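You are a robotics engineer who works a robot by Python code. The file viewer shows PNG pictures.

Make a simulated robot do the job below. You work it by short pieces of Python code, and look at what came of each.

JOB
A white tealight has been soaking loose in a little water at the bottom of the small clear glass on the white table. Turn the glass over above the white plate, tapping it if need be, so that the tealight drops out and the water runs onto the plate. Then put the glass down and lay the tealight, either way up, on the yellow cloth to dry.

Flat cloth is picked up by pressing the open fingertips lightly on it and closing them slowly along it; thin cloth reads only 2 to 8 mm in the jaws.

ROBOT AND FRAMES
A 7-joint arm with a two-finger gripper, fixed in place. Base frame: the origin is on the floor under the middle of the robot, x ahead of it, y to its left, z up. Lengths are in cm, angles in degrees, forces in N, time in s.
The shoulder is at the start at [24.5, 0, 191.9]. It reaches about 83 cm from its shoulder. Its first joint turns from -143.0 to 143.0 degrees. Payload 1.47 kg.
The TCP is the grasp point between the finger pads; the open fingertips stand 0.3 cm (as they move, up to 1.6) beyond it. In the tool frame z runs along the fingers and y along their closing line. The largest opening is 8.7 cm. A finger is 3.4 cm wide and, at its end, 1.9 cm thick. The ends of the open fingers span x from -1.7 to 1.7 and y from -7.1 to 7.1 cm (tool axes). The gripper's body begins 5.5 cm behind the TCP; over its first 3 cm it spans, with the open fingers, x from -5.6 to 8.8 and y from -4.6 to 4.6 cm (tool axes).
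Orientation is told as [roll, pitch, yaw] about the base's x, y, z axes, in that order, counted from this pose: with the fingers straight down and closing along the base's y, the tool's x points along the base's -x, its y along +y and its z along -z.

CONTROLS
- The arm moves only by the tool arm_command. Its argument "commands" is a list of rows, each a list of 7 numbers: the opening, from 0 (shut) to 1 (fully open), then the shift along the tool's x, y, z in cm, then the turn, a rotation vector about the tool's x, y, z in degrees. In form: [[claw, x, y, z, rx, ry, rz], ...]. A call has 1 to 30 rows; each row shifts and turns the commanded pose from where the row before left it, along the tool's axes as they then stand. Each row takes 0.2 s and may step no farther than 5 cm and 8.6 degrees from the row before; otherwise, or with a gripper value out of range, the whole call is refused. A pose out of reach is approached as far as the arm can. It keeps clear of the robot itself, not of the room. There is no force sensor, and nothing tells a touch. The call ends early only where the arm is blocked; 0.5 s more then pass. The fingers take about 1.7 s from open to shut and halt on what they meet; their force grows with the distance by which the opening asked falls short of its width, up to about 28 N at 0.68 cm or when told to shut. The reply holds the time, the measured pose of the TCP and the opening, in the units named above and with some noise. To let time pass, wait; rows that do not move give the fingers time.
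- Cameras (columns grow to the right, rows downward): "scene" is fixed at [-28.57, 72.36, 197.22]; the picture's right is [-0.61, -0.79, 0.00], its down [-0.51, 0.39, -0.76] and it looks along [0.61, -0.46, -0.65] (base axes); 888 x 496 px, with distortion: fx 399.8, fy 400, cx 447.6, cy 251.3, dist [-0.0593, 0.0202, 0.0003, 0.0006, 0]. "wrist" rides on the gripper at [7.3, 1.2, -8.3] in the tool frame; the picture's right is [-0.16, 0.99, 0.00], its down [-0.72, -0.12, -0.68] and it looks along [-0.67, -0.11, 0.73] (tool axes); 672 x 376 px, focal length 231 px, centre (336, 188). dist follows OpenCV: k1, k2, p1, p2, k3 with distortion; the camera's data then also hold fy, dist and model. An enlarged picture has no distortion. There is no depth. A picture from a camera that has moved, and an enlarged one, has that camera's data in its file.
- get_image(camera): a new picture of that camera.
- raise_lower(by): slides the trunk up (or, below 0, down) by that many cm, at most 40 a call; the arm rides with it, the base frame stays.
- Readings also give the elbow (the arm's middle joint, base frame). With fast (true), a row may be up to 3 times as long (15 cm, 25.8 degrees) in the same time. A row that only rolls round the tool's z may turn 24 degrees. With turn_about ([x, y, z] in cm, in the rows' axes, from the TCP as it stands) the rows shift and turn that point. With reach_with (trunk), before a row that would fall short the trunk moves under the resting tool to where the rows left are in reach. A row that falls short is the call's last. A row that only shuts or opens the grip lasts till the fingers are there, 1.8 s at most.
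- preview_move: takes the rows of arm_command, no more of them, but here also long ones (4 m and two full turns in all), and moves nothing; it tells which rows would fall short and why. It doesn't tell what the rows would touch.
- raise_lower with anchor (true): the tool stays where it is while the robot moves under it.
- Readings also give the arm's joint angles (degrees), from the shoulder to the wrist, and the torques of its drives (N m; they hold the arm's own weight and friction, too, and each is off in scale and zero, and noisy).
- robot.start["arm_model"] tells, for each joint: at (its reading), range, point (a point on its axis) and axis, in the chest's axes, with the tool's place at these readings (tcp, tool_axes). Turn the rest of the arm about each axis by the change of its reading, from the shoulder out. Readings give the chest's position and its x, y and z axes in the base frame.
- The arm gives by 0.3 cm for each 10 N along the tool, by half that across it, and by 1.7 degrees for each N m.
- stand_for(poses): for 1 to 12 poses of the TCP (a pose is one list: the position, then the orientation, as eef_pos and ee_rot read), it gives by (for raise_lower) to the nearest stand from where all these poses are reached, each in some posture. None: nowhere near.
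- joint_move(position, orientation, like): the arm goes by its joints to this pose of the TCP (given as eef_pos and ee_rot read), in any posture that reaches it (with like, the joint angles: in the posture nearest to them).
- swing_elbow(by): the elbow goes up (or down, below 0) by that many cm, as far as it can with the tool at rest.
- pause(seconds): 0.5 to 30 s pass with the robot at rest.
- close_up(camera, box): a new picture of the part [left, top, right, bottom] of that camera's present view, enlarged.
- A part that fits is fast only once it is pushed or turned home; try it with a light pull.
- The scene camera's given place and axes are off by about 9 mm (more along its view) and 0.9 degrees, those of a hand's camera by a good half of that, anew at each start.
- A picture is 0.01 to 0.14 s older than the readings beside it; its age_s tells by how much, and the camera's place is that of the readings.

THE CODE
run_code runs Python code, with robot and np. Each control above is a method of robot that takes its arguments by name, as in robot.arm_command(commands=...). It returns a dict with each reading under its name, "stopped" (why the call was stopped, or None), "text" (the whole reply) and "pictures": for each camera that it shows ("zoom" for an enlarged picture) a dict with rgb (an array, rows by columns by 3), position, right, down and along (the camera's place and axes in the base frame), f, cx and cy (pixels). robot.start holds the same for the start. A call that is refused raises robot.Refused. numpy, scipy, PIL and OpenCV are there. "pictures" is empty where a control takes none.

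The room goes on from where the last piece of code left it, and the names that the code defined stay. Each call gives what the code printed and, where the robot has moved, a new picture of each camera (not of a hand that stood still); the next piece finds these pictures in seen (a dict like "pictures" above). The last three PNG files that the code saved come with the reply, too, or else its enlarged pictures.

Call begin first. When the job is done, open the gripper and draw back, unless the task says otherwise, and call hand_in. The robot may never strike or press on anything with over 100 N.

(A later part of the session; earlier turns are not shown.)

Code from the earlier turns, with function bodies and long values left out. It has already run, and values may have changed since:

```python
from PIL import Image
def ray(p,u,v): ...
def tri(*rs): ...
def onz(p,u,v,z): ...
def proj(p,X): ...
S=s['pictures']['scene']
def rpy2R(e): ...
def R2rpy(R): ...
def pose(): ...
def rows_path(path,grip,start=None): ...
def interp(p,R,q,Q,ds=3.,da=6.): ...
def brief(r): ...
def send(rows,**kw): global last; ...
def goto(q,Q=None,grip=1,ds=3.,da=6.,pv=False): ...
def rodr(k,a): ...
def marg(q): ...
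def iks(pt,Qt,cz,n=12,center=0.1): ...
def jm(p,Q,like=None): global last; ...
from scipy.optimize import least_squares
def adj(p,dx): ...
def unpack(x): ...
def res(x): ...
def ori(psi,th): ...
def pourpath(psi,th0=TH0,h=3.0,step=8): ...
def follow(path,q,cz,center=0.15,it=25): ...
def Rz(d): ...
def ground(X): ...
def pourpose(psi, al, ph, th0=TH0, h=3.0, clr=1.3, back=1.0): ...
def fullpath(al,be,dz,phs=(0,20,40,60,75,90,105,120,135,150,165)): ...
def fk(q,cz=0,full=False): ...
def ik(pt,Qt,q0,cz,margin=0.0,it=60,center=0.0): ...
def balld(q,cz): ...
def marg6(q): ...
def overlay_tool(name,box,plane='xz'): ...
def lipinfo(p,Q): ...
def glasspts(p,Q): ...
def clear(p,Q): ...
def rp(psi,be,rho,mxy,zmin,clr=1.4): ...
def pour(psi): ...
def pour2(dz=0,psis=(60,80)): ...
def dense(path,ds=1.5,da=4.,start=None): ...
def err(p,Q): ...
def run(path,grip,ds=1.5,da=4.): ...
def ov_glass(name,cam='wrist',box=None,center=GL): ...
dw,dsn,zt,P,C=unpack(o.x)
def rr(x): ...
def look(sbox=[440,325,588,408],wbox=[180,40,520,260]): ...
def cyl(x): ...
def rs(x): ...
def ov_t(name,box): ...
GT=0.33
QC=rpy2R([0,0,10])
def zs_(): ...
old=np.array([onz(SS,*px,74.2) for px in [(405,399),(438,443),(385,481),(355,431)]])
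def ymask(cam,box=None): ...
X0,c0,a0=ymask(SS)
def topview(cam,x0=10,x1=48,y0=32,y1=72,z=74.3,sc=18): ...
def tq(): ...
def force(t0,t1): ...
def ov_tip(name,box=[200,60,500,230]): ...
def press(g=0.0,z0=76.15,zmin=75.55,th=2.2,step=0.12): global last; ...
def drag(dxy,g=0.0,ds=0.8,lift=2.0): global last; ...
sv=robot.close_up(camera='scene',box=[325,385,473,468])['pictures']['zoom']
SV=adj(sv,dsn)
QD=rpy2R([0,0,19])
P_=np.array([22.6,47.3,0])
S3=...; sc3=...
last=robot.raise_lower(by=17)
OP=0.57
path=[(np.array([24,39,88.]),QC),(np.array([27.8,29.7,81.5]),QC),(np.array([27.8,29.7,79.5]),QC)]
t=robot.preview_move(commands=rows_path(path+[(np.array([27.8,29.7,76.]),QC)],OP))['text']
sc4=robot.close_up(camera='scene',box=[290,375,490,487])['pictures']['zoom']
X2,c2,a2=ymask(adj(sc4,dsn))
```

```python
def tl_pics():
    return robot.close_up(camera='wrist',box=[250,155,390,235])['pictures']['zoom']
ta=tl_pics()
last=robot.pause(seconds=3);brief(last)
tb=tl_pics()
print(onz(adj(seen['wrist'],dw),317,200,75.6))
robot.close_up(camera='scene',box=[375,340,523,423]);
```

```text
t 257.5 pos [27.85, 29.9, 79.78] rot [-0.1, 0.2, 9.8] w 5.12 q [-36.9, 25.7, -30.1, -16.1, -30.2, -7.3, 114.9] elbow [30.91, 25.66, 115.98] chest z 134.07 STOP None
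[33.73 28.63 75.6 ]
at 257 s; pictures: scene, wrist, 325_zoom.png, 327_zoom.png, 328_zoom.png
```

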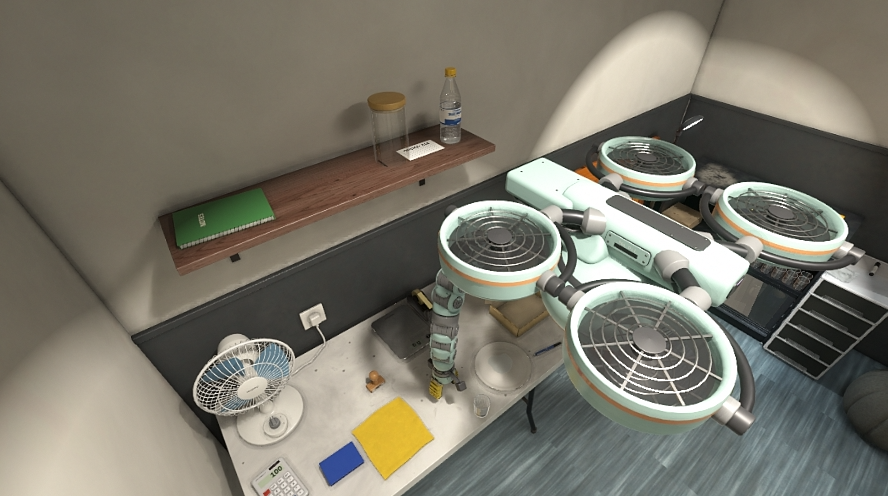

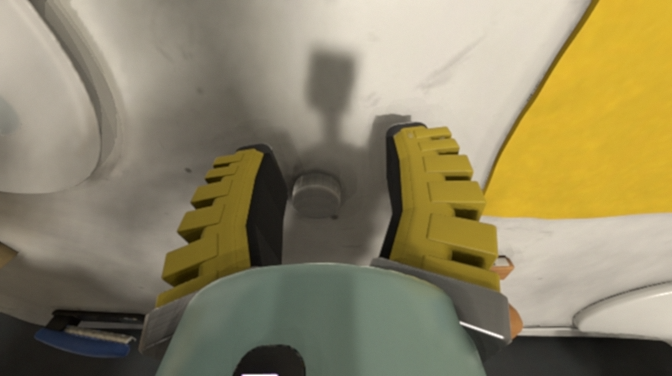

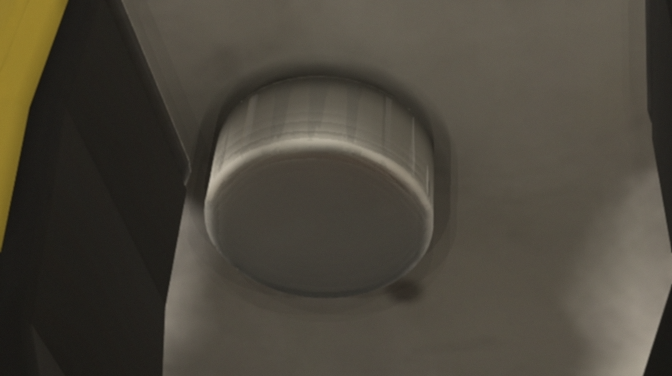

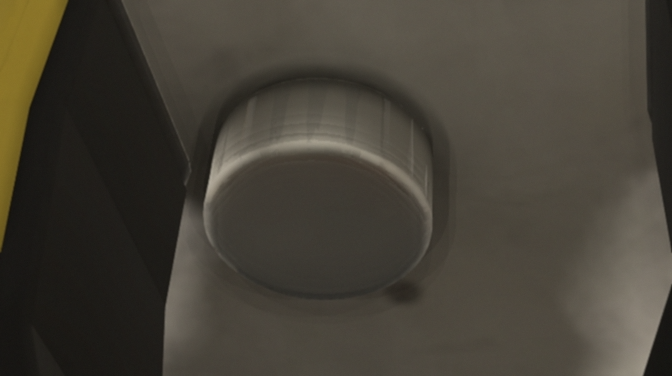

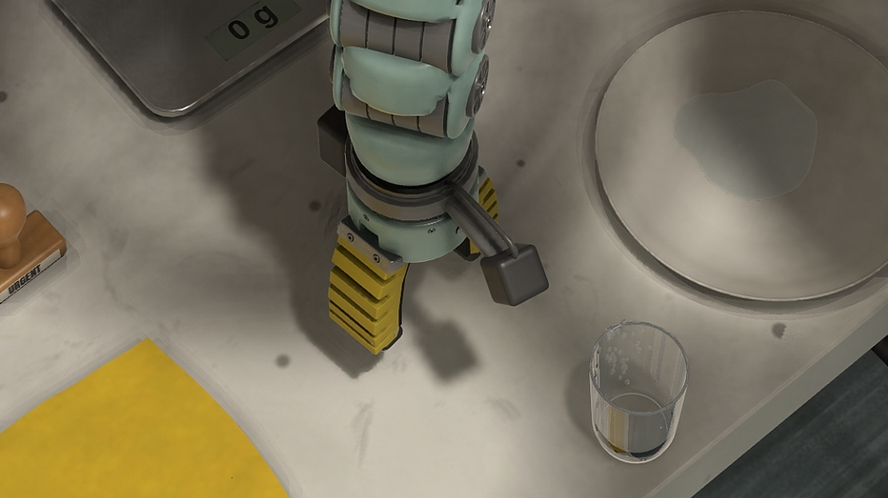

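```python
sil=[(adj(tb,dw),[(318,79),(432,215),(318,298),(204,215),(225,122),(412,112),(400,272),(240,274)],1)]
def rs2(x): return rs(np.r_[x[0],x[1],75.58,0,0,1.92,1.6])[:-2]
oo=least_squares(rs2,[33.7,28.6]);print(oo.x,oo.fun);T2=np.r_[oo.x,75.58]
last=robot.raise_lower(by=18);brief(last)
cz=last['chest position'][2]
tgt=np.r_[T2[:2],cz-56.5]
q,e,a_=ik(tgt,QC,[-55,3,-15,15,-35,-25,60],cz,center=0.1);print(q,e,a_,marg(q))
jm(tgt,QC,like=q)
```

```text
[34.14 28.57] [-0.02 -0.01  0.02 -0.02 -0.02  0.04 -0.06  0.04]
t 260.3 pos [27.81, 30.02, 97.67] rot [0.0, 0.2, 9.8] w 5.12 q [-35.8, 25.3, -30.2, -15.7, -31.6, -7.7, 115.0] elbow [31.38, 25.46, 134.0] chest z 152.15 STOP None
[-45.81   2.87 -16.99  17.81 -33.82 -27.67  46.23] 4.881379958562998e-07 3.2182193255785714e-07 33.98273437585504
t 264.9 pos [34.08, 28.48, 95.58] rot [-0.1, 0.2, 9.7] w 5.12 q [-44.3, 2.9, -17.5, 17.3, -34.8, -27.3, 46.3] elbow [25.71, 16.06, 122.1] chest z 152.22 STOP None
at 265 s; pictures: scene, wrist
```

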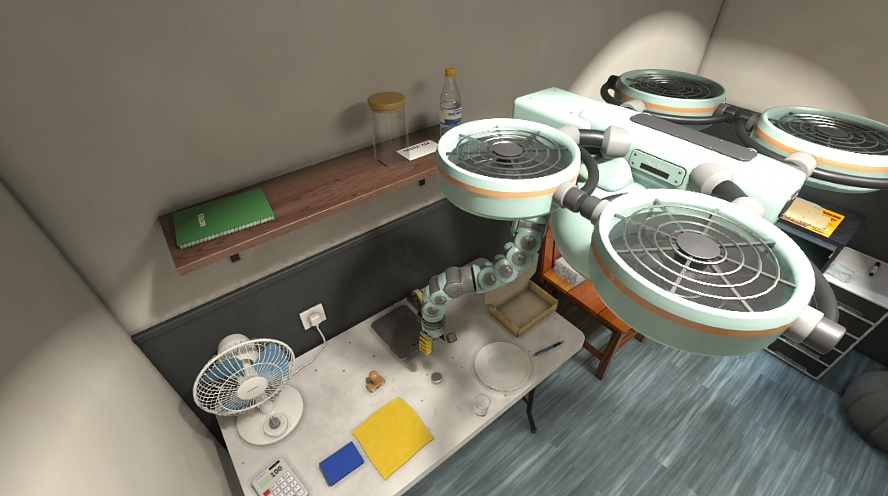

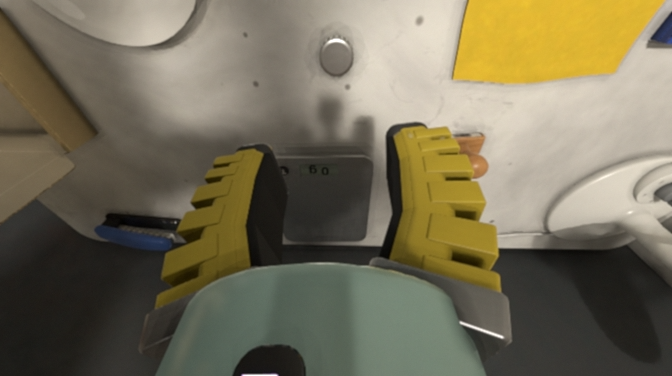

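```python
last=robot.raise_lower(by=-15.7);brief(last)
xt=np.r_[T2,0,0,1.92,1.6]
tc=ov_t('o1.png',[220,70,440,195])
sv=robot.close_up(camera='scene',box=[375,340,523,423])['pictures']['zoom'];Image.fromarray(sv['rgb']).save('o2.png')
```

```text
t 267.3 pos [34.13, 28.57, 80.02] rot [-0.1, 0.1, 9.7] w 5.12 q [-45.0, 2.9, -17.2, 17.5, -34.3, -27.5, 46.4] elbow [25.76, 15.91, 106.33] chest z 136.51 STOP None
at 267 s; pictures: scene, wrist, o1.png, o2.png
```

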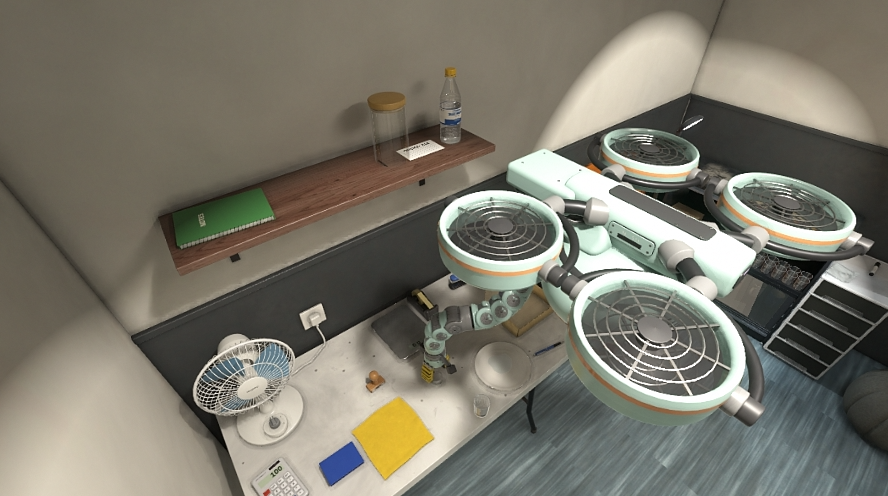

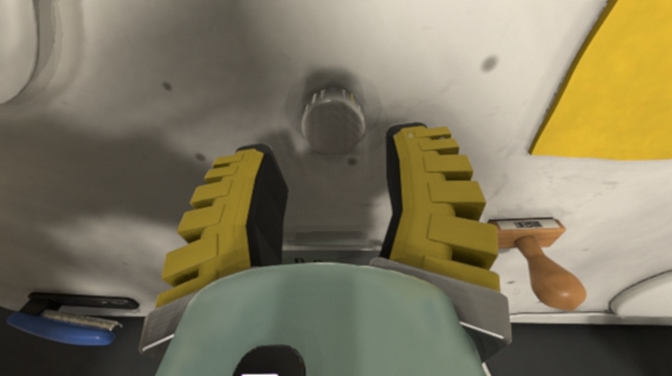

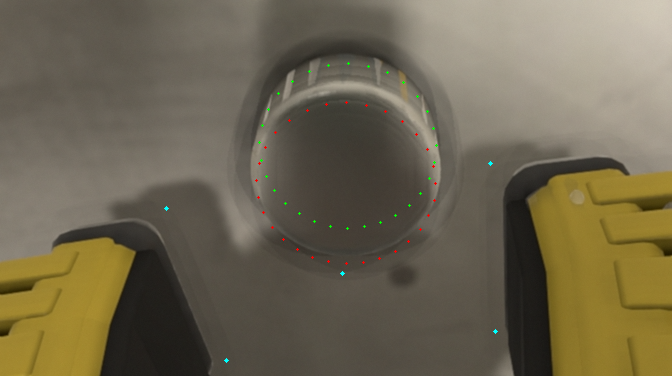

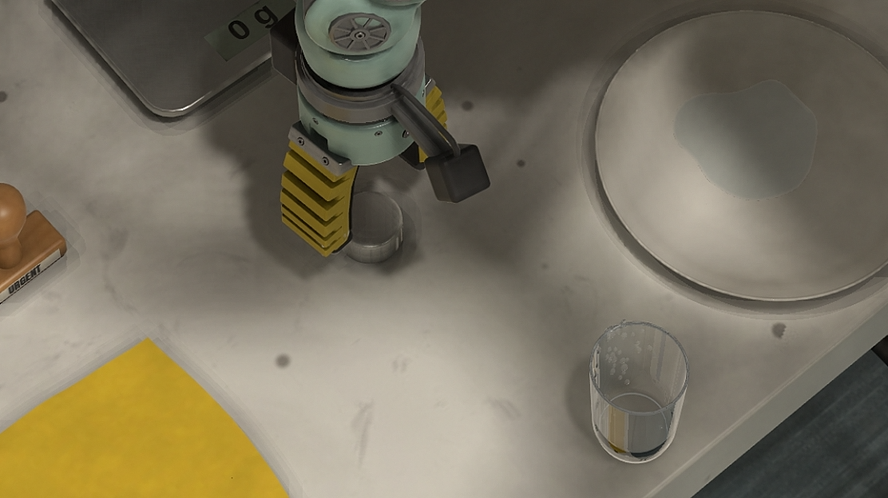

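```python
T2=np.array([33.85,28.52,75.7]);xt[:3]=T2
run([(np.r_[T2[:2],77.6],QC)],OP,0.7,3)
run([(np.r_[T2[:2],76.2],QC)],OP,0.4,3)
ov_t('o1.png',[210,80,450,220])
send([[g,0,0,0,0,0,0] for g in (0.5,0.45,0.41,0.37,0.33,0.33,0.33,0.33)])
ZG2=last['eef_pos'][2]
ha=robot.close_up(camera='wrist',box=[210,80,450,220])['pictures']['zoom'];Image.fromarray(ha['rgb']).save('o2.png')
send([[GT,0,0,-0.4,0,0,0]]*2+[[GT,0,0,-1,0,0,0]]*2)
hb=robot.close_up(camera='wrist',box=[210,80,450,220])['pictures']['zoom'];Image.fromarray(hb['rgb']).save('o3.png')
```

```text
t 268.6 pos [33.69, 28.45, 77.48] rot [0.0, 0.0, 10.3] w 5.12 q [-42.7, 3.8, -16.2, 14.4, -33.1, -24.7, 49.6] elbow [26.38, 15.7, 105.66] chest z 136.51 STOP None
   err [-0.16 -0.07 -0.12] [0.  0.  0.3]
t 269.7 pos [34.09, 28.54, 76.37] rot [0.2, -0.5, 9.7] w 5.12 q [-41.4, 4.7, -15.5, 12.5, -32.5, -23.0, 52.5] elbow [27.08, 15.75, 105.39] chest z 136.51 STOP None
   err [0.24 0.02 0.17] [ 0.28 -0.46 -0.3 ]
t 272.9 pos [33.97, 28.45, 76.21] rot [0.0, 0.0, 9.7] w 3.27 q [-41.3, 4.7, -15.5, 12.4, -32.3, -23.2, 52.3] elbow [27.41, 16.08, 105.49] chest z 136.51 STOP None
t 274.2 pos [33.98, 28.57, 79.08] rot [0.0, -0.1, 9.8] w 3.28 q [-44.0, 3.3, -17.0, 16.4, -34.2, -26.4, 47.8] elbow [25.79, 15.88, 106.33] chest z 136.51 STOP None
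at 274 s; pictures: scene, wrist, o1.png, o2.png, o3.png
```

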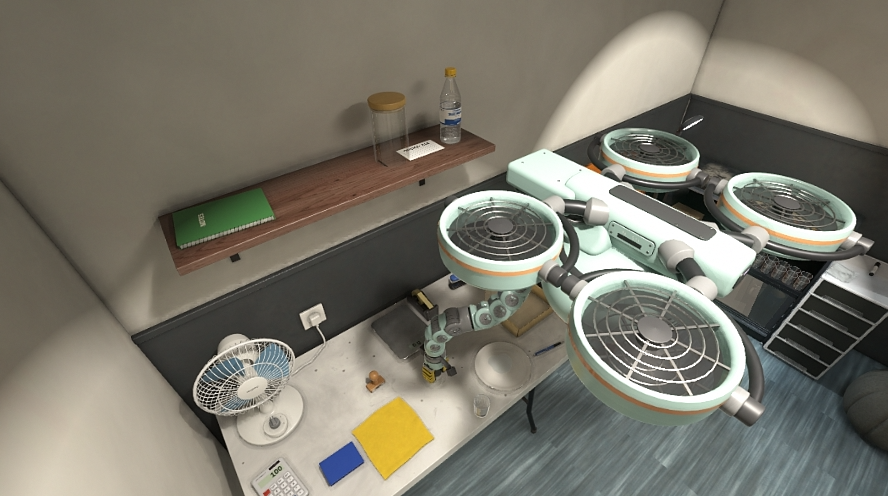

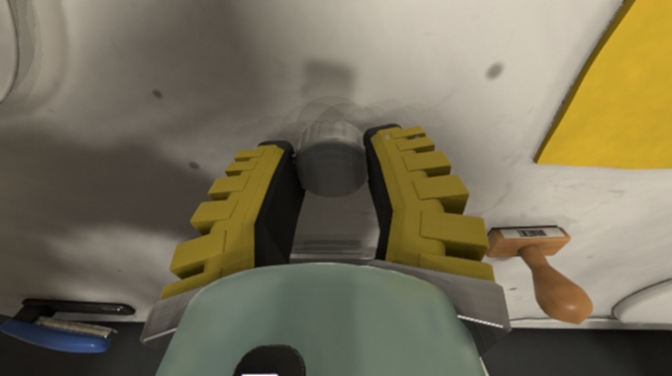

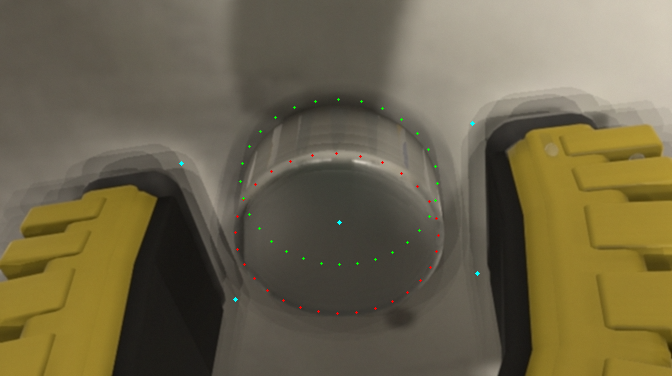

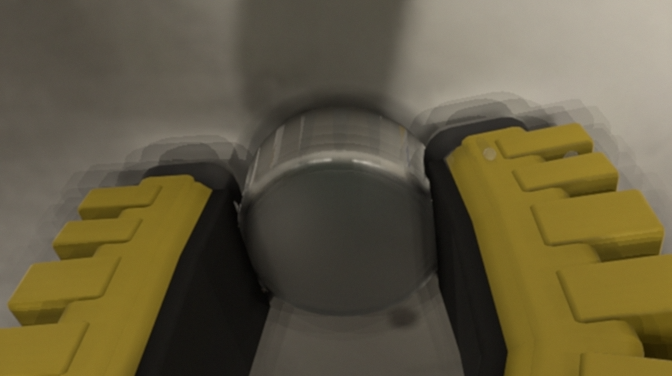

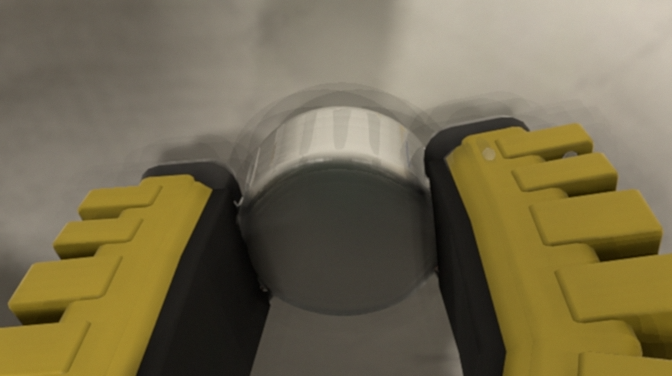

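```python
last=robot.raise_lower(by=4);brief(last)
cz=last['chest position'][2]
path=[(np.array([30,35,cz-53.]),QC),(np.array([27,42,cz-46.]),QC),(np.array([26.3,48.2,cz-36.5]),QC)]
t=robot.preview_move(commands=rows_path(path,GT))['text'];print(t)
if t.startswith('every'):
    run(path,GT,1.8,4)
    last=robot.raise_lower(by=-(last['eef_pos'][2]-84));brief(last)
    last=robot.raise_lower(by=-(last['eef_pos'][2]-78.3));brief(last)
    robot.close_up(camera='wrist',box=[210,80,450,220]);robot.close_up(camera='scene',box=[325,385,473,468])
```

```text
t 275.2 pos [33.92, 28.61, 83.07] rot [0.0, 0.0, 9.7] w 3.28 q [-44.6, 3.3, -16.8, 16.5, -33.6, -26.6, 48.0] elbow [26.07, 15.79, 109.9] chest z 140.4 STOP None
every row is in reach
t 279.4 pos [26.12, 48.2, 104.08] rot [0.0, -0.1, 10.3] w 3.28 q [-65.5, 25.8, -15.1, 2.6, -6.3, -29.8, 84.8] elbow [27.54, 32.38, 128.93] chest z 140.4 STOP None
   err [-0.18  0.    0.18] [ 0.02 -0.1   0.3 ]
t 282.3 pos [26.24, 48.24, 84.15] rot [0.0, -0.1, 10.3] w 3.28 q [-65.9, 25.6, -14.8, 2.7, -6.6, -29.7, 84.7] elbow [27.49, 32.32, 109.04] chest z 120.79 STOP None
t 283.6 pos [26.14, 48.05, 78.23] rot [-0.1, -0.1, 10.3] w 3.28 q [-65.4, 25.9, -15.1, 2.3, -6.2, -29.6, 84.8] elbow [27.36, 32.62, 102.95] chest z 114.62 STOP None
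at 284 s; pictures: scene, wrist, 350_zoom.png, 351_zoom.png
```

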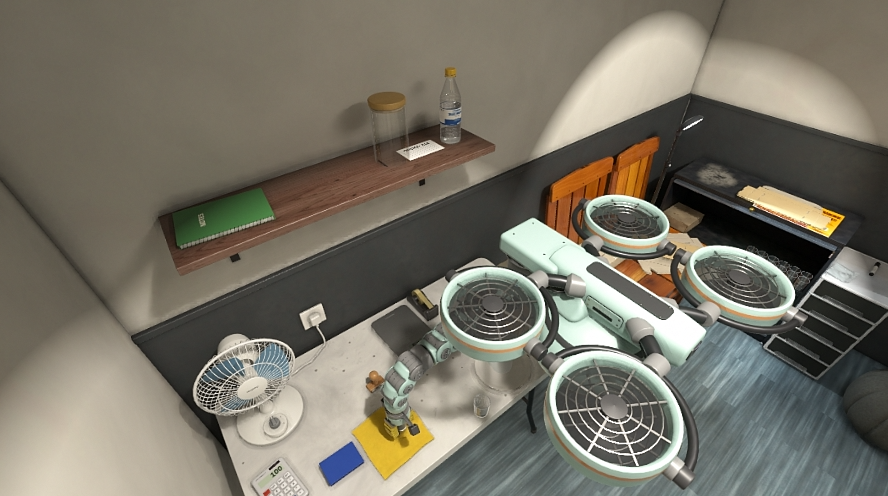

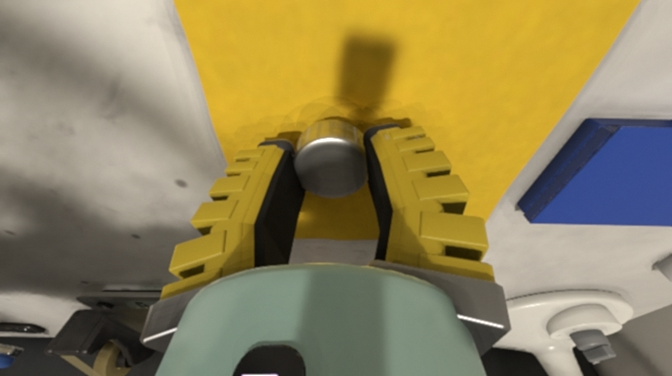

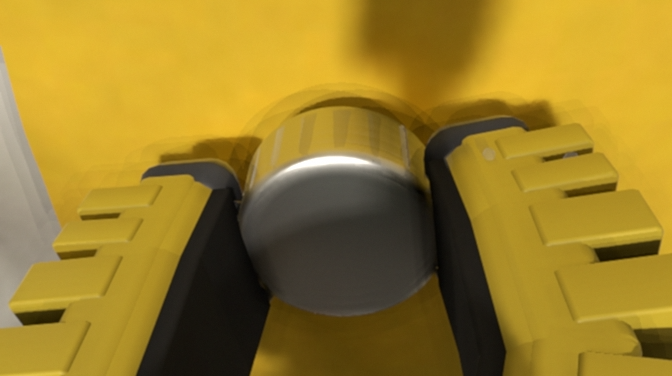

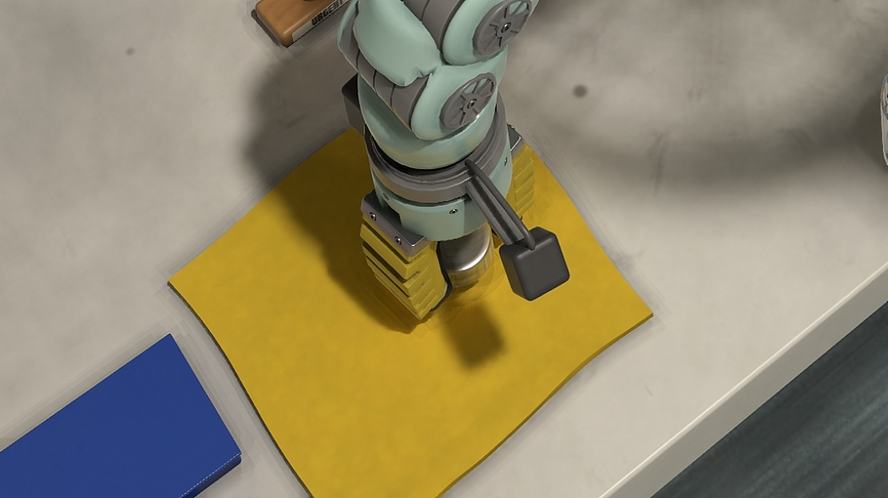

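```python
last=robot.raise_lower(by=-0.6);brief(last)
for k in range(5):
    z=last['eef_pos'][2]
    if z<77.06: break
    send([[GT,0,0,min(0.3,max(0.1,z-77.0)),0,0,0]]);print(last['joint torques'])
send([[g,0,0,0,0,0,0] for g in (0.39,0.45,0.52,0.6,0.6)])
robot.close_up(camera='wrist',box=[210,80,450,220])
last=robot.raise_lower(by=8);brief(last)
last=robot.pause(seconds=2)
robot.close_up(camera='scene',box=[325,385,473,468]);
```

```text
t 284.3 pos [26.24, 48.29, 77.65] rot [0.0, -0.2, 10.3] w 3.28 q [-65.9, 25.7, -14.8, 2.6, -6.5, -29.7, 84.6] elbow [27.59, 32.46, 102.39] chest z 114.19 STOP None
t 284.9 pos [26.12, 48.14, 77.33] rot [-0.1, -0.1, 10.3] w 3.28 q [-66.2, 25.6, -14.6, 2.4, -6.5, -29.4, 84.7] elbow [27.36, 32.62, 102.1] chest z 114.2 STOP None
[-0.11, 12.96, -1.43, 4.14, 0.02, 0.13, -0.11]
t 285.6 pos [26.11, 48.06, 77.02] rot [-0.1, -0.1, 10.4] w 3.28 q [-66.9, 25.7, -14.1, 2.2, -6.2, -29.1, 84.5] elbow [27.4, 32.71, 102.3] chest z 114.2 STOP None
[0.48, 13.04, -0.97, 3.97, -0.09, 0.1, -0.04]
t 287.6 pos [26.11, 48.26, 77.01] rot [-0.1, -0.1, 10.3] w 5.39 q [-67.1, 25.7, -14.0, 2.1, -6.0, -29.0, 84.4] elbow [27.4, 32.71, 102.3] chest z 114.2 STOP None
t 289.2 pos [26.07, 48.1, 84.9] rot [0.0, -0.1, 10.4] w 5.39 q [-65.3, 25.6, -15.3, 2.3, -6.7, -29.3, 85.0] elbow [27.78, 32.24, 110.03] chest z 121.9 STOP None
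at 291 s; pictures: scene, wrist, 357_zoom.png, 360_zoom.png
```

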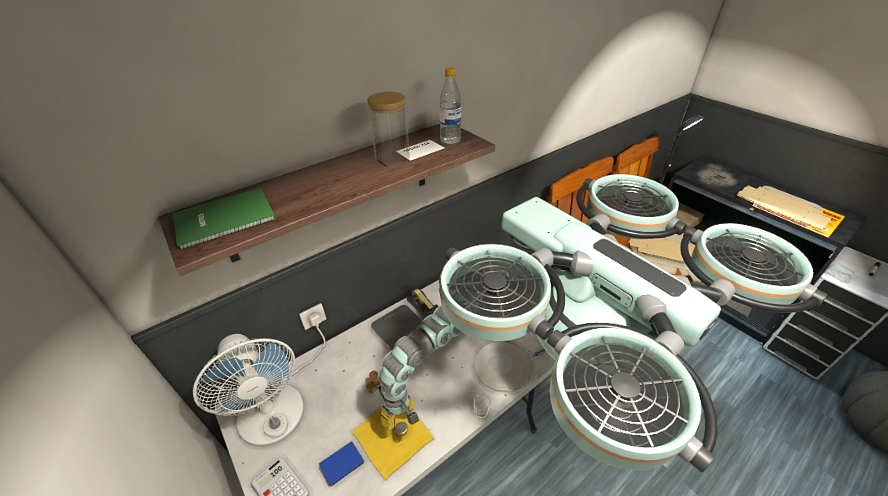

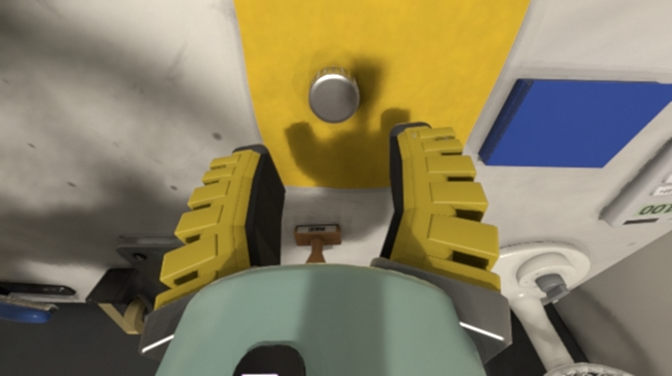

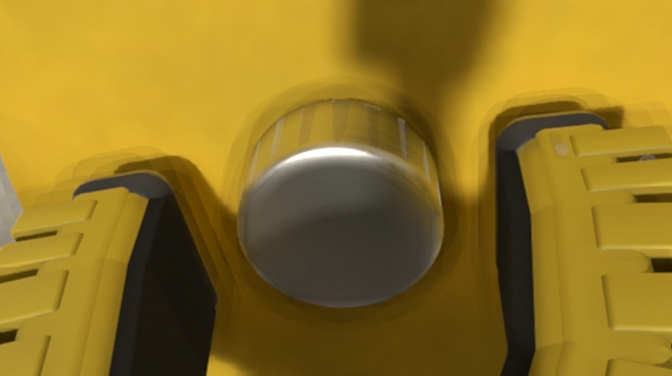

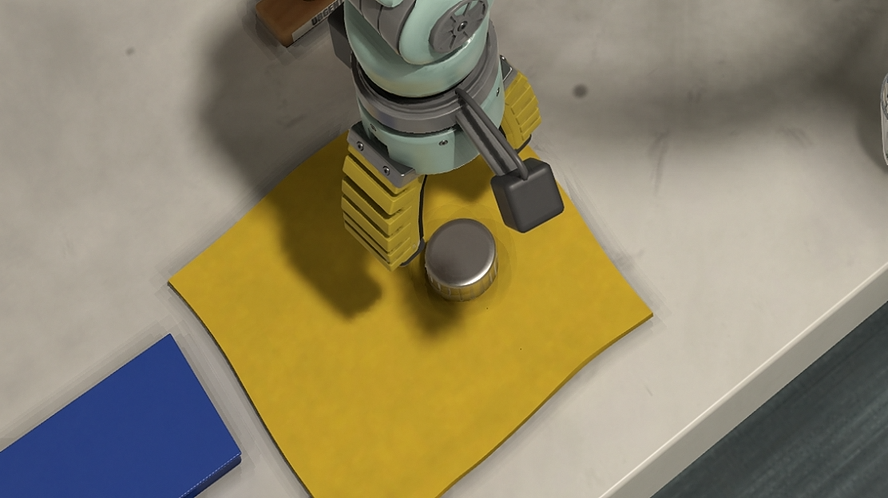

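```python
last=robot.raise_lower(by=25);brief(last)
send([[1,0,0,0,0,0,0]])
last=robot.raise_lower(by=35);brief(last)
last=robot.pause(seconds=8)
e1=robot.close_up(camera='scene',box=[320,325,590,490])['pictures']['zoom'];Image.fromarray(e1['rgb']).save('e1.png')
e2=robot.close_up(camera='scene',box=[440,320,580,440])['pictures']['zoom'];Image.fromarray(e2['rgb']).save('e2.png')
Sf=robot.get_image(camera='scene')['pictures']['scene']
Image.fromarray(np.vstack([S['rgb'][230:496,170:620],Sf['rgb'][230:496,170:620]])).resize((900,1064)).save('e3.png')
print(c0,ymask(adj(Sf,dsn))[1:])
```

```text
t 295.0 pos [26.09, 48.14, 109.87] rot [0.0, -0.2, 10.3] w 5.39 q [-65.9, 25.7, -14.8, 2.2, -6.4, -29.1, 84.8] elbow [27.32, 32.43, 135.07] chest z 146.93 STOP None
t 295.9 pos [26.24, 48.15, 110.08] rot [0.0, -0.2, 10.3] w 8.7 q [-65.8, 25.7, -14.9, 2.2, -6.5, -29.2, 84.9] elbow [27.55, 32.6, 134.99] chest z 146.93 STOP None
t 301.1 pos [26.17, 48.26, 144.93] rot [0.0, -0.2, 10.4] w 8.7 q [-66.9, 25.5, -14.1, 2.3, -6.4, -29.1, 84.3] elbow [27.5, 32.42, 170.03] chest z 182.31 STOP None
[26.01 50.8 ] (array([27.03, 51.2 ]), 336.03304436966573)
at 309 s; pictures: scene, wrist, e1.png, e2.png, e3.png
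```

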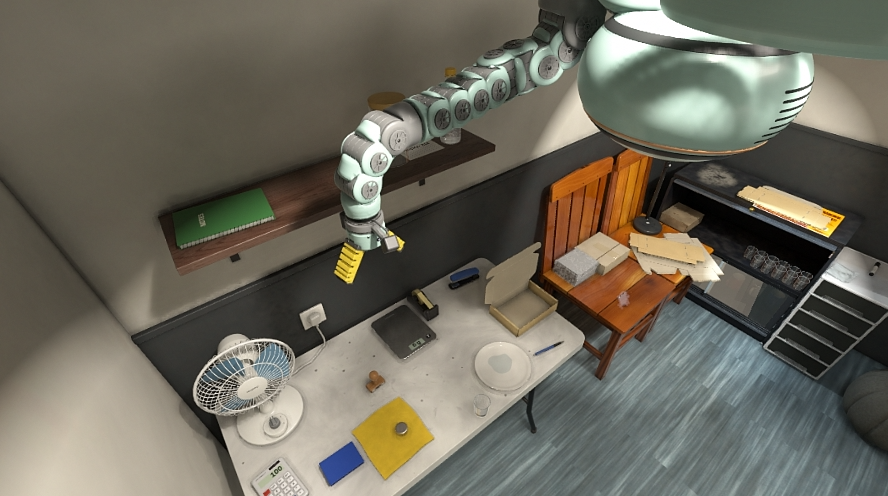

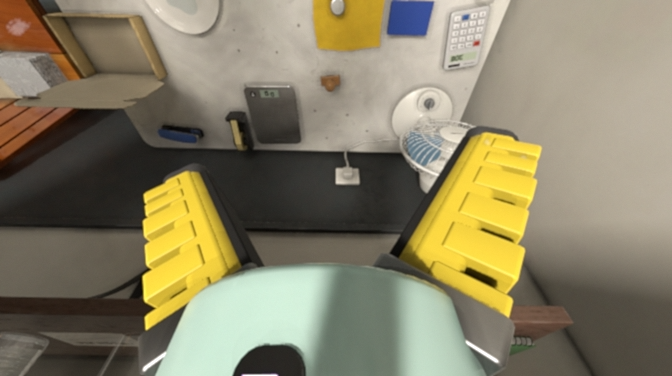

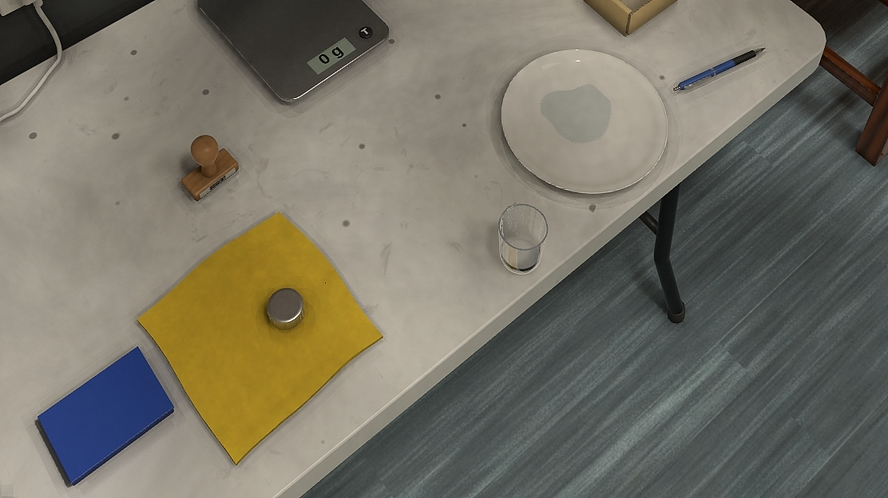

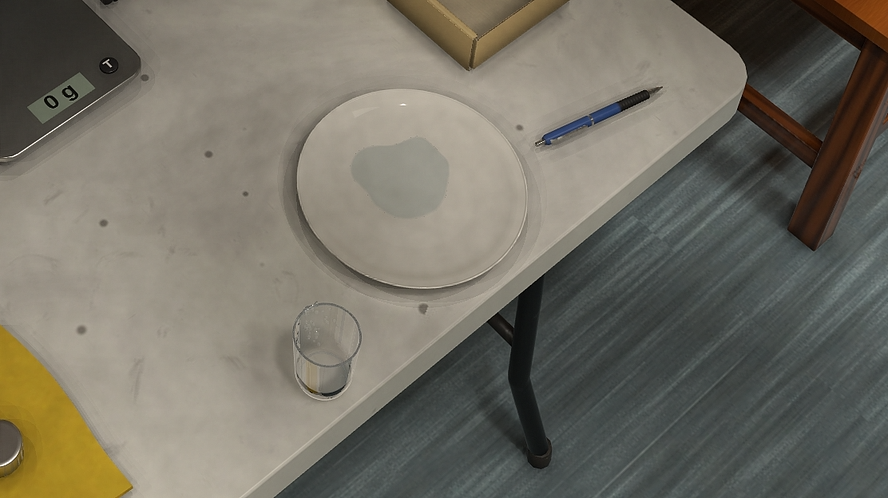

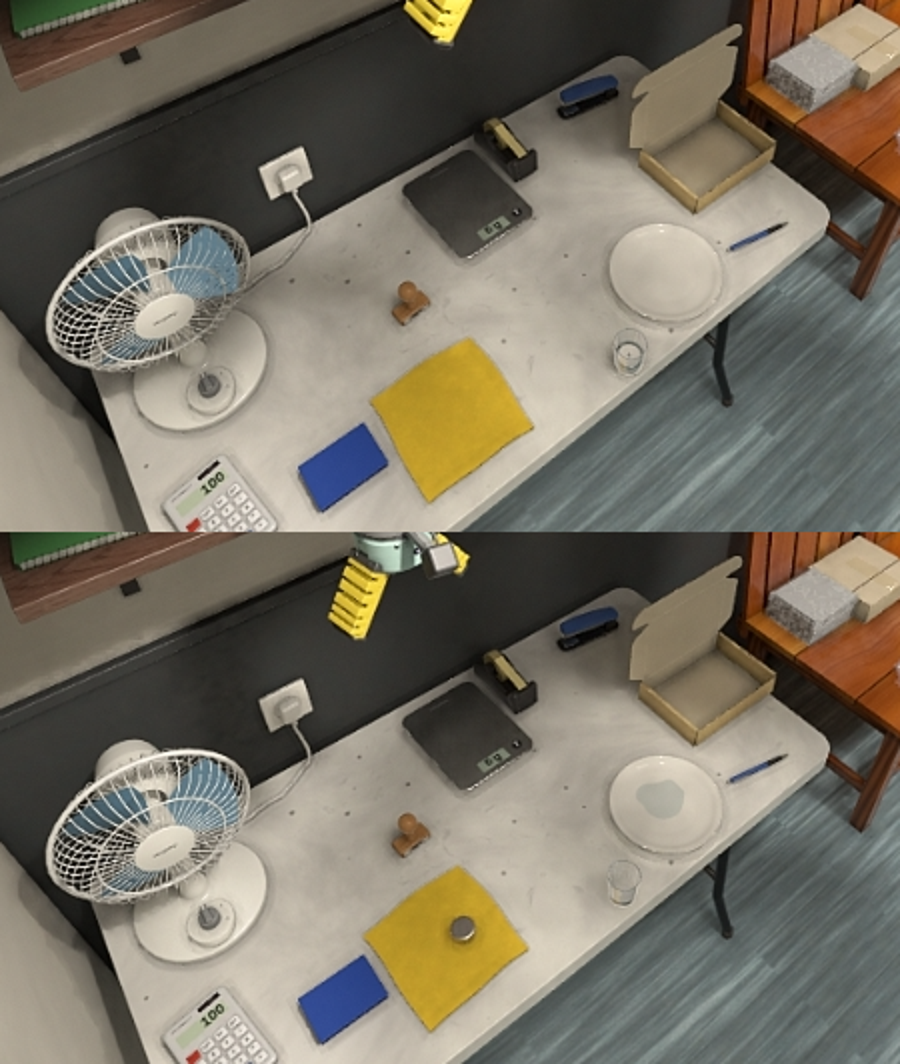

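Request:
hand_in()

```text
Handed in.
```

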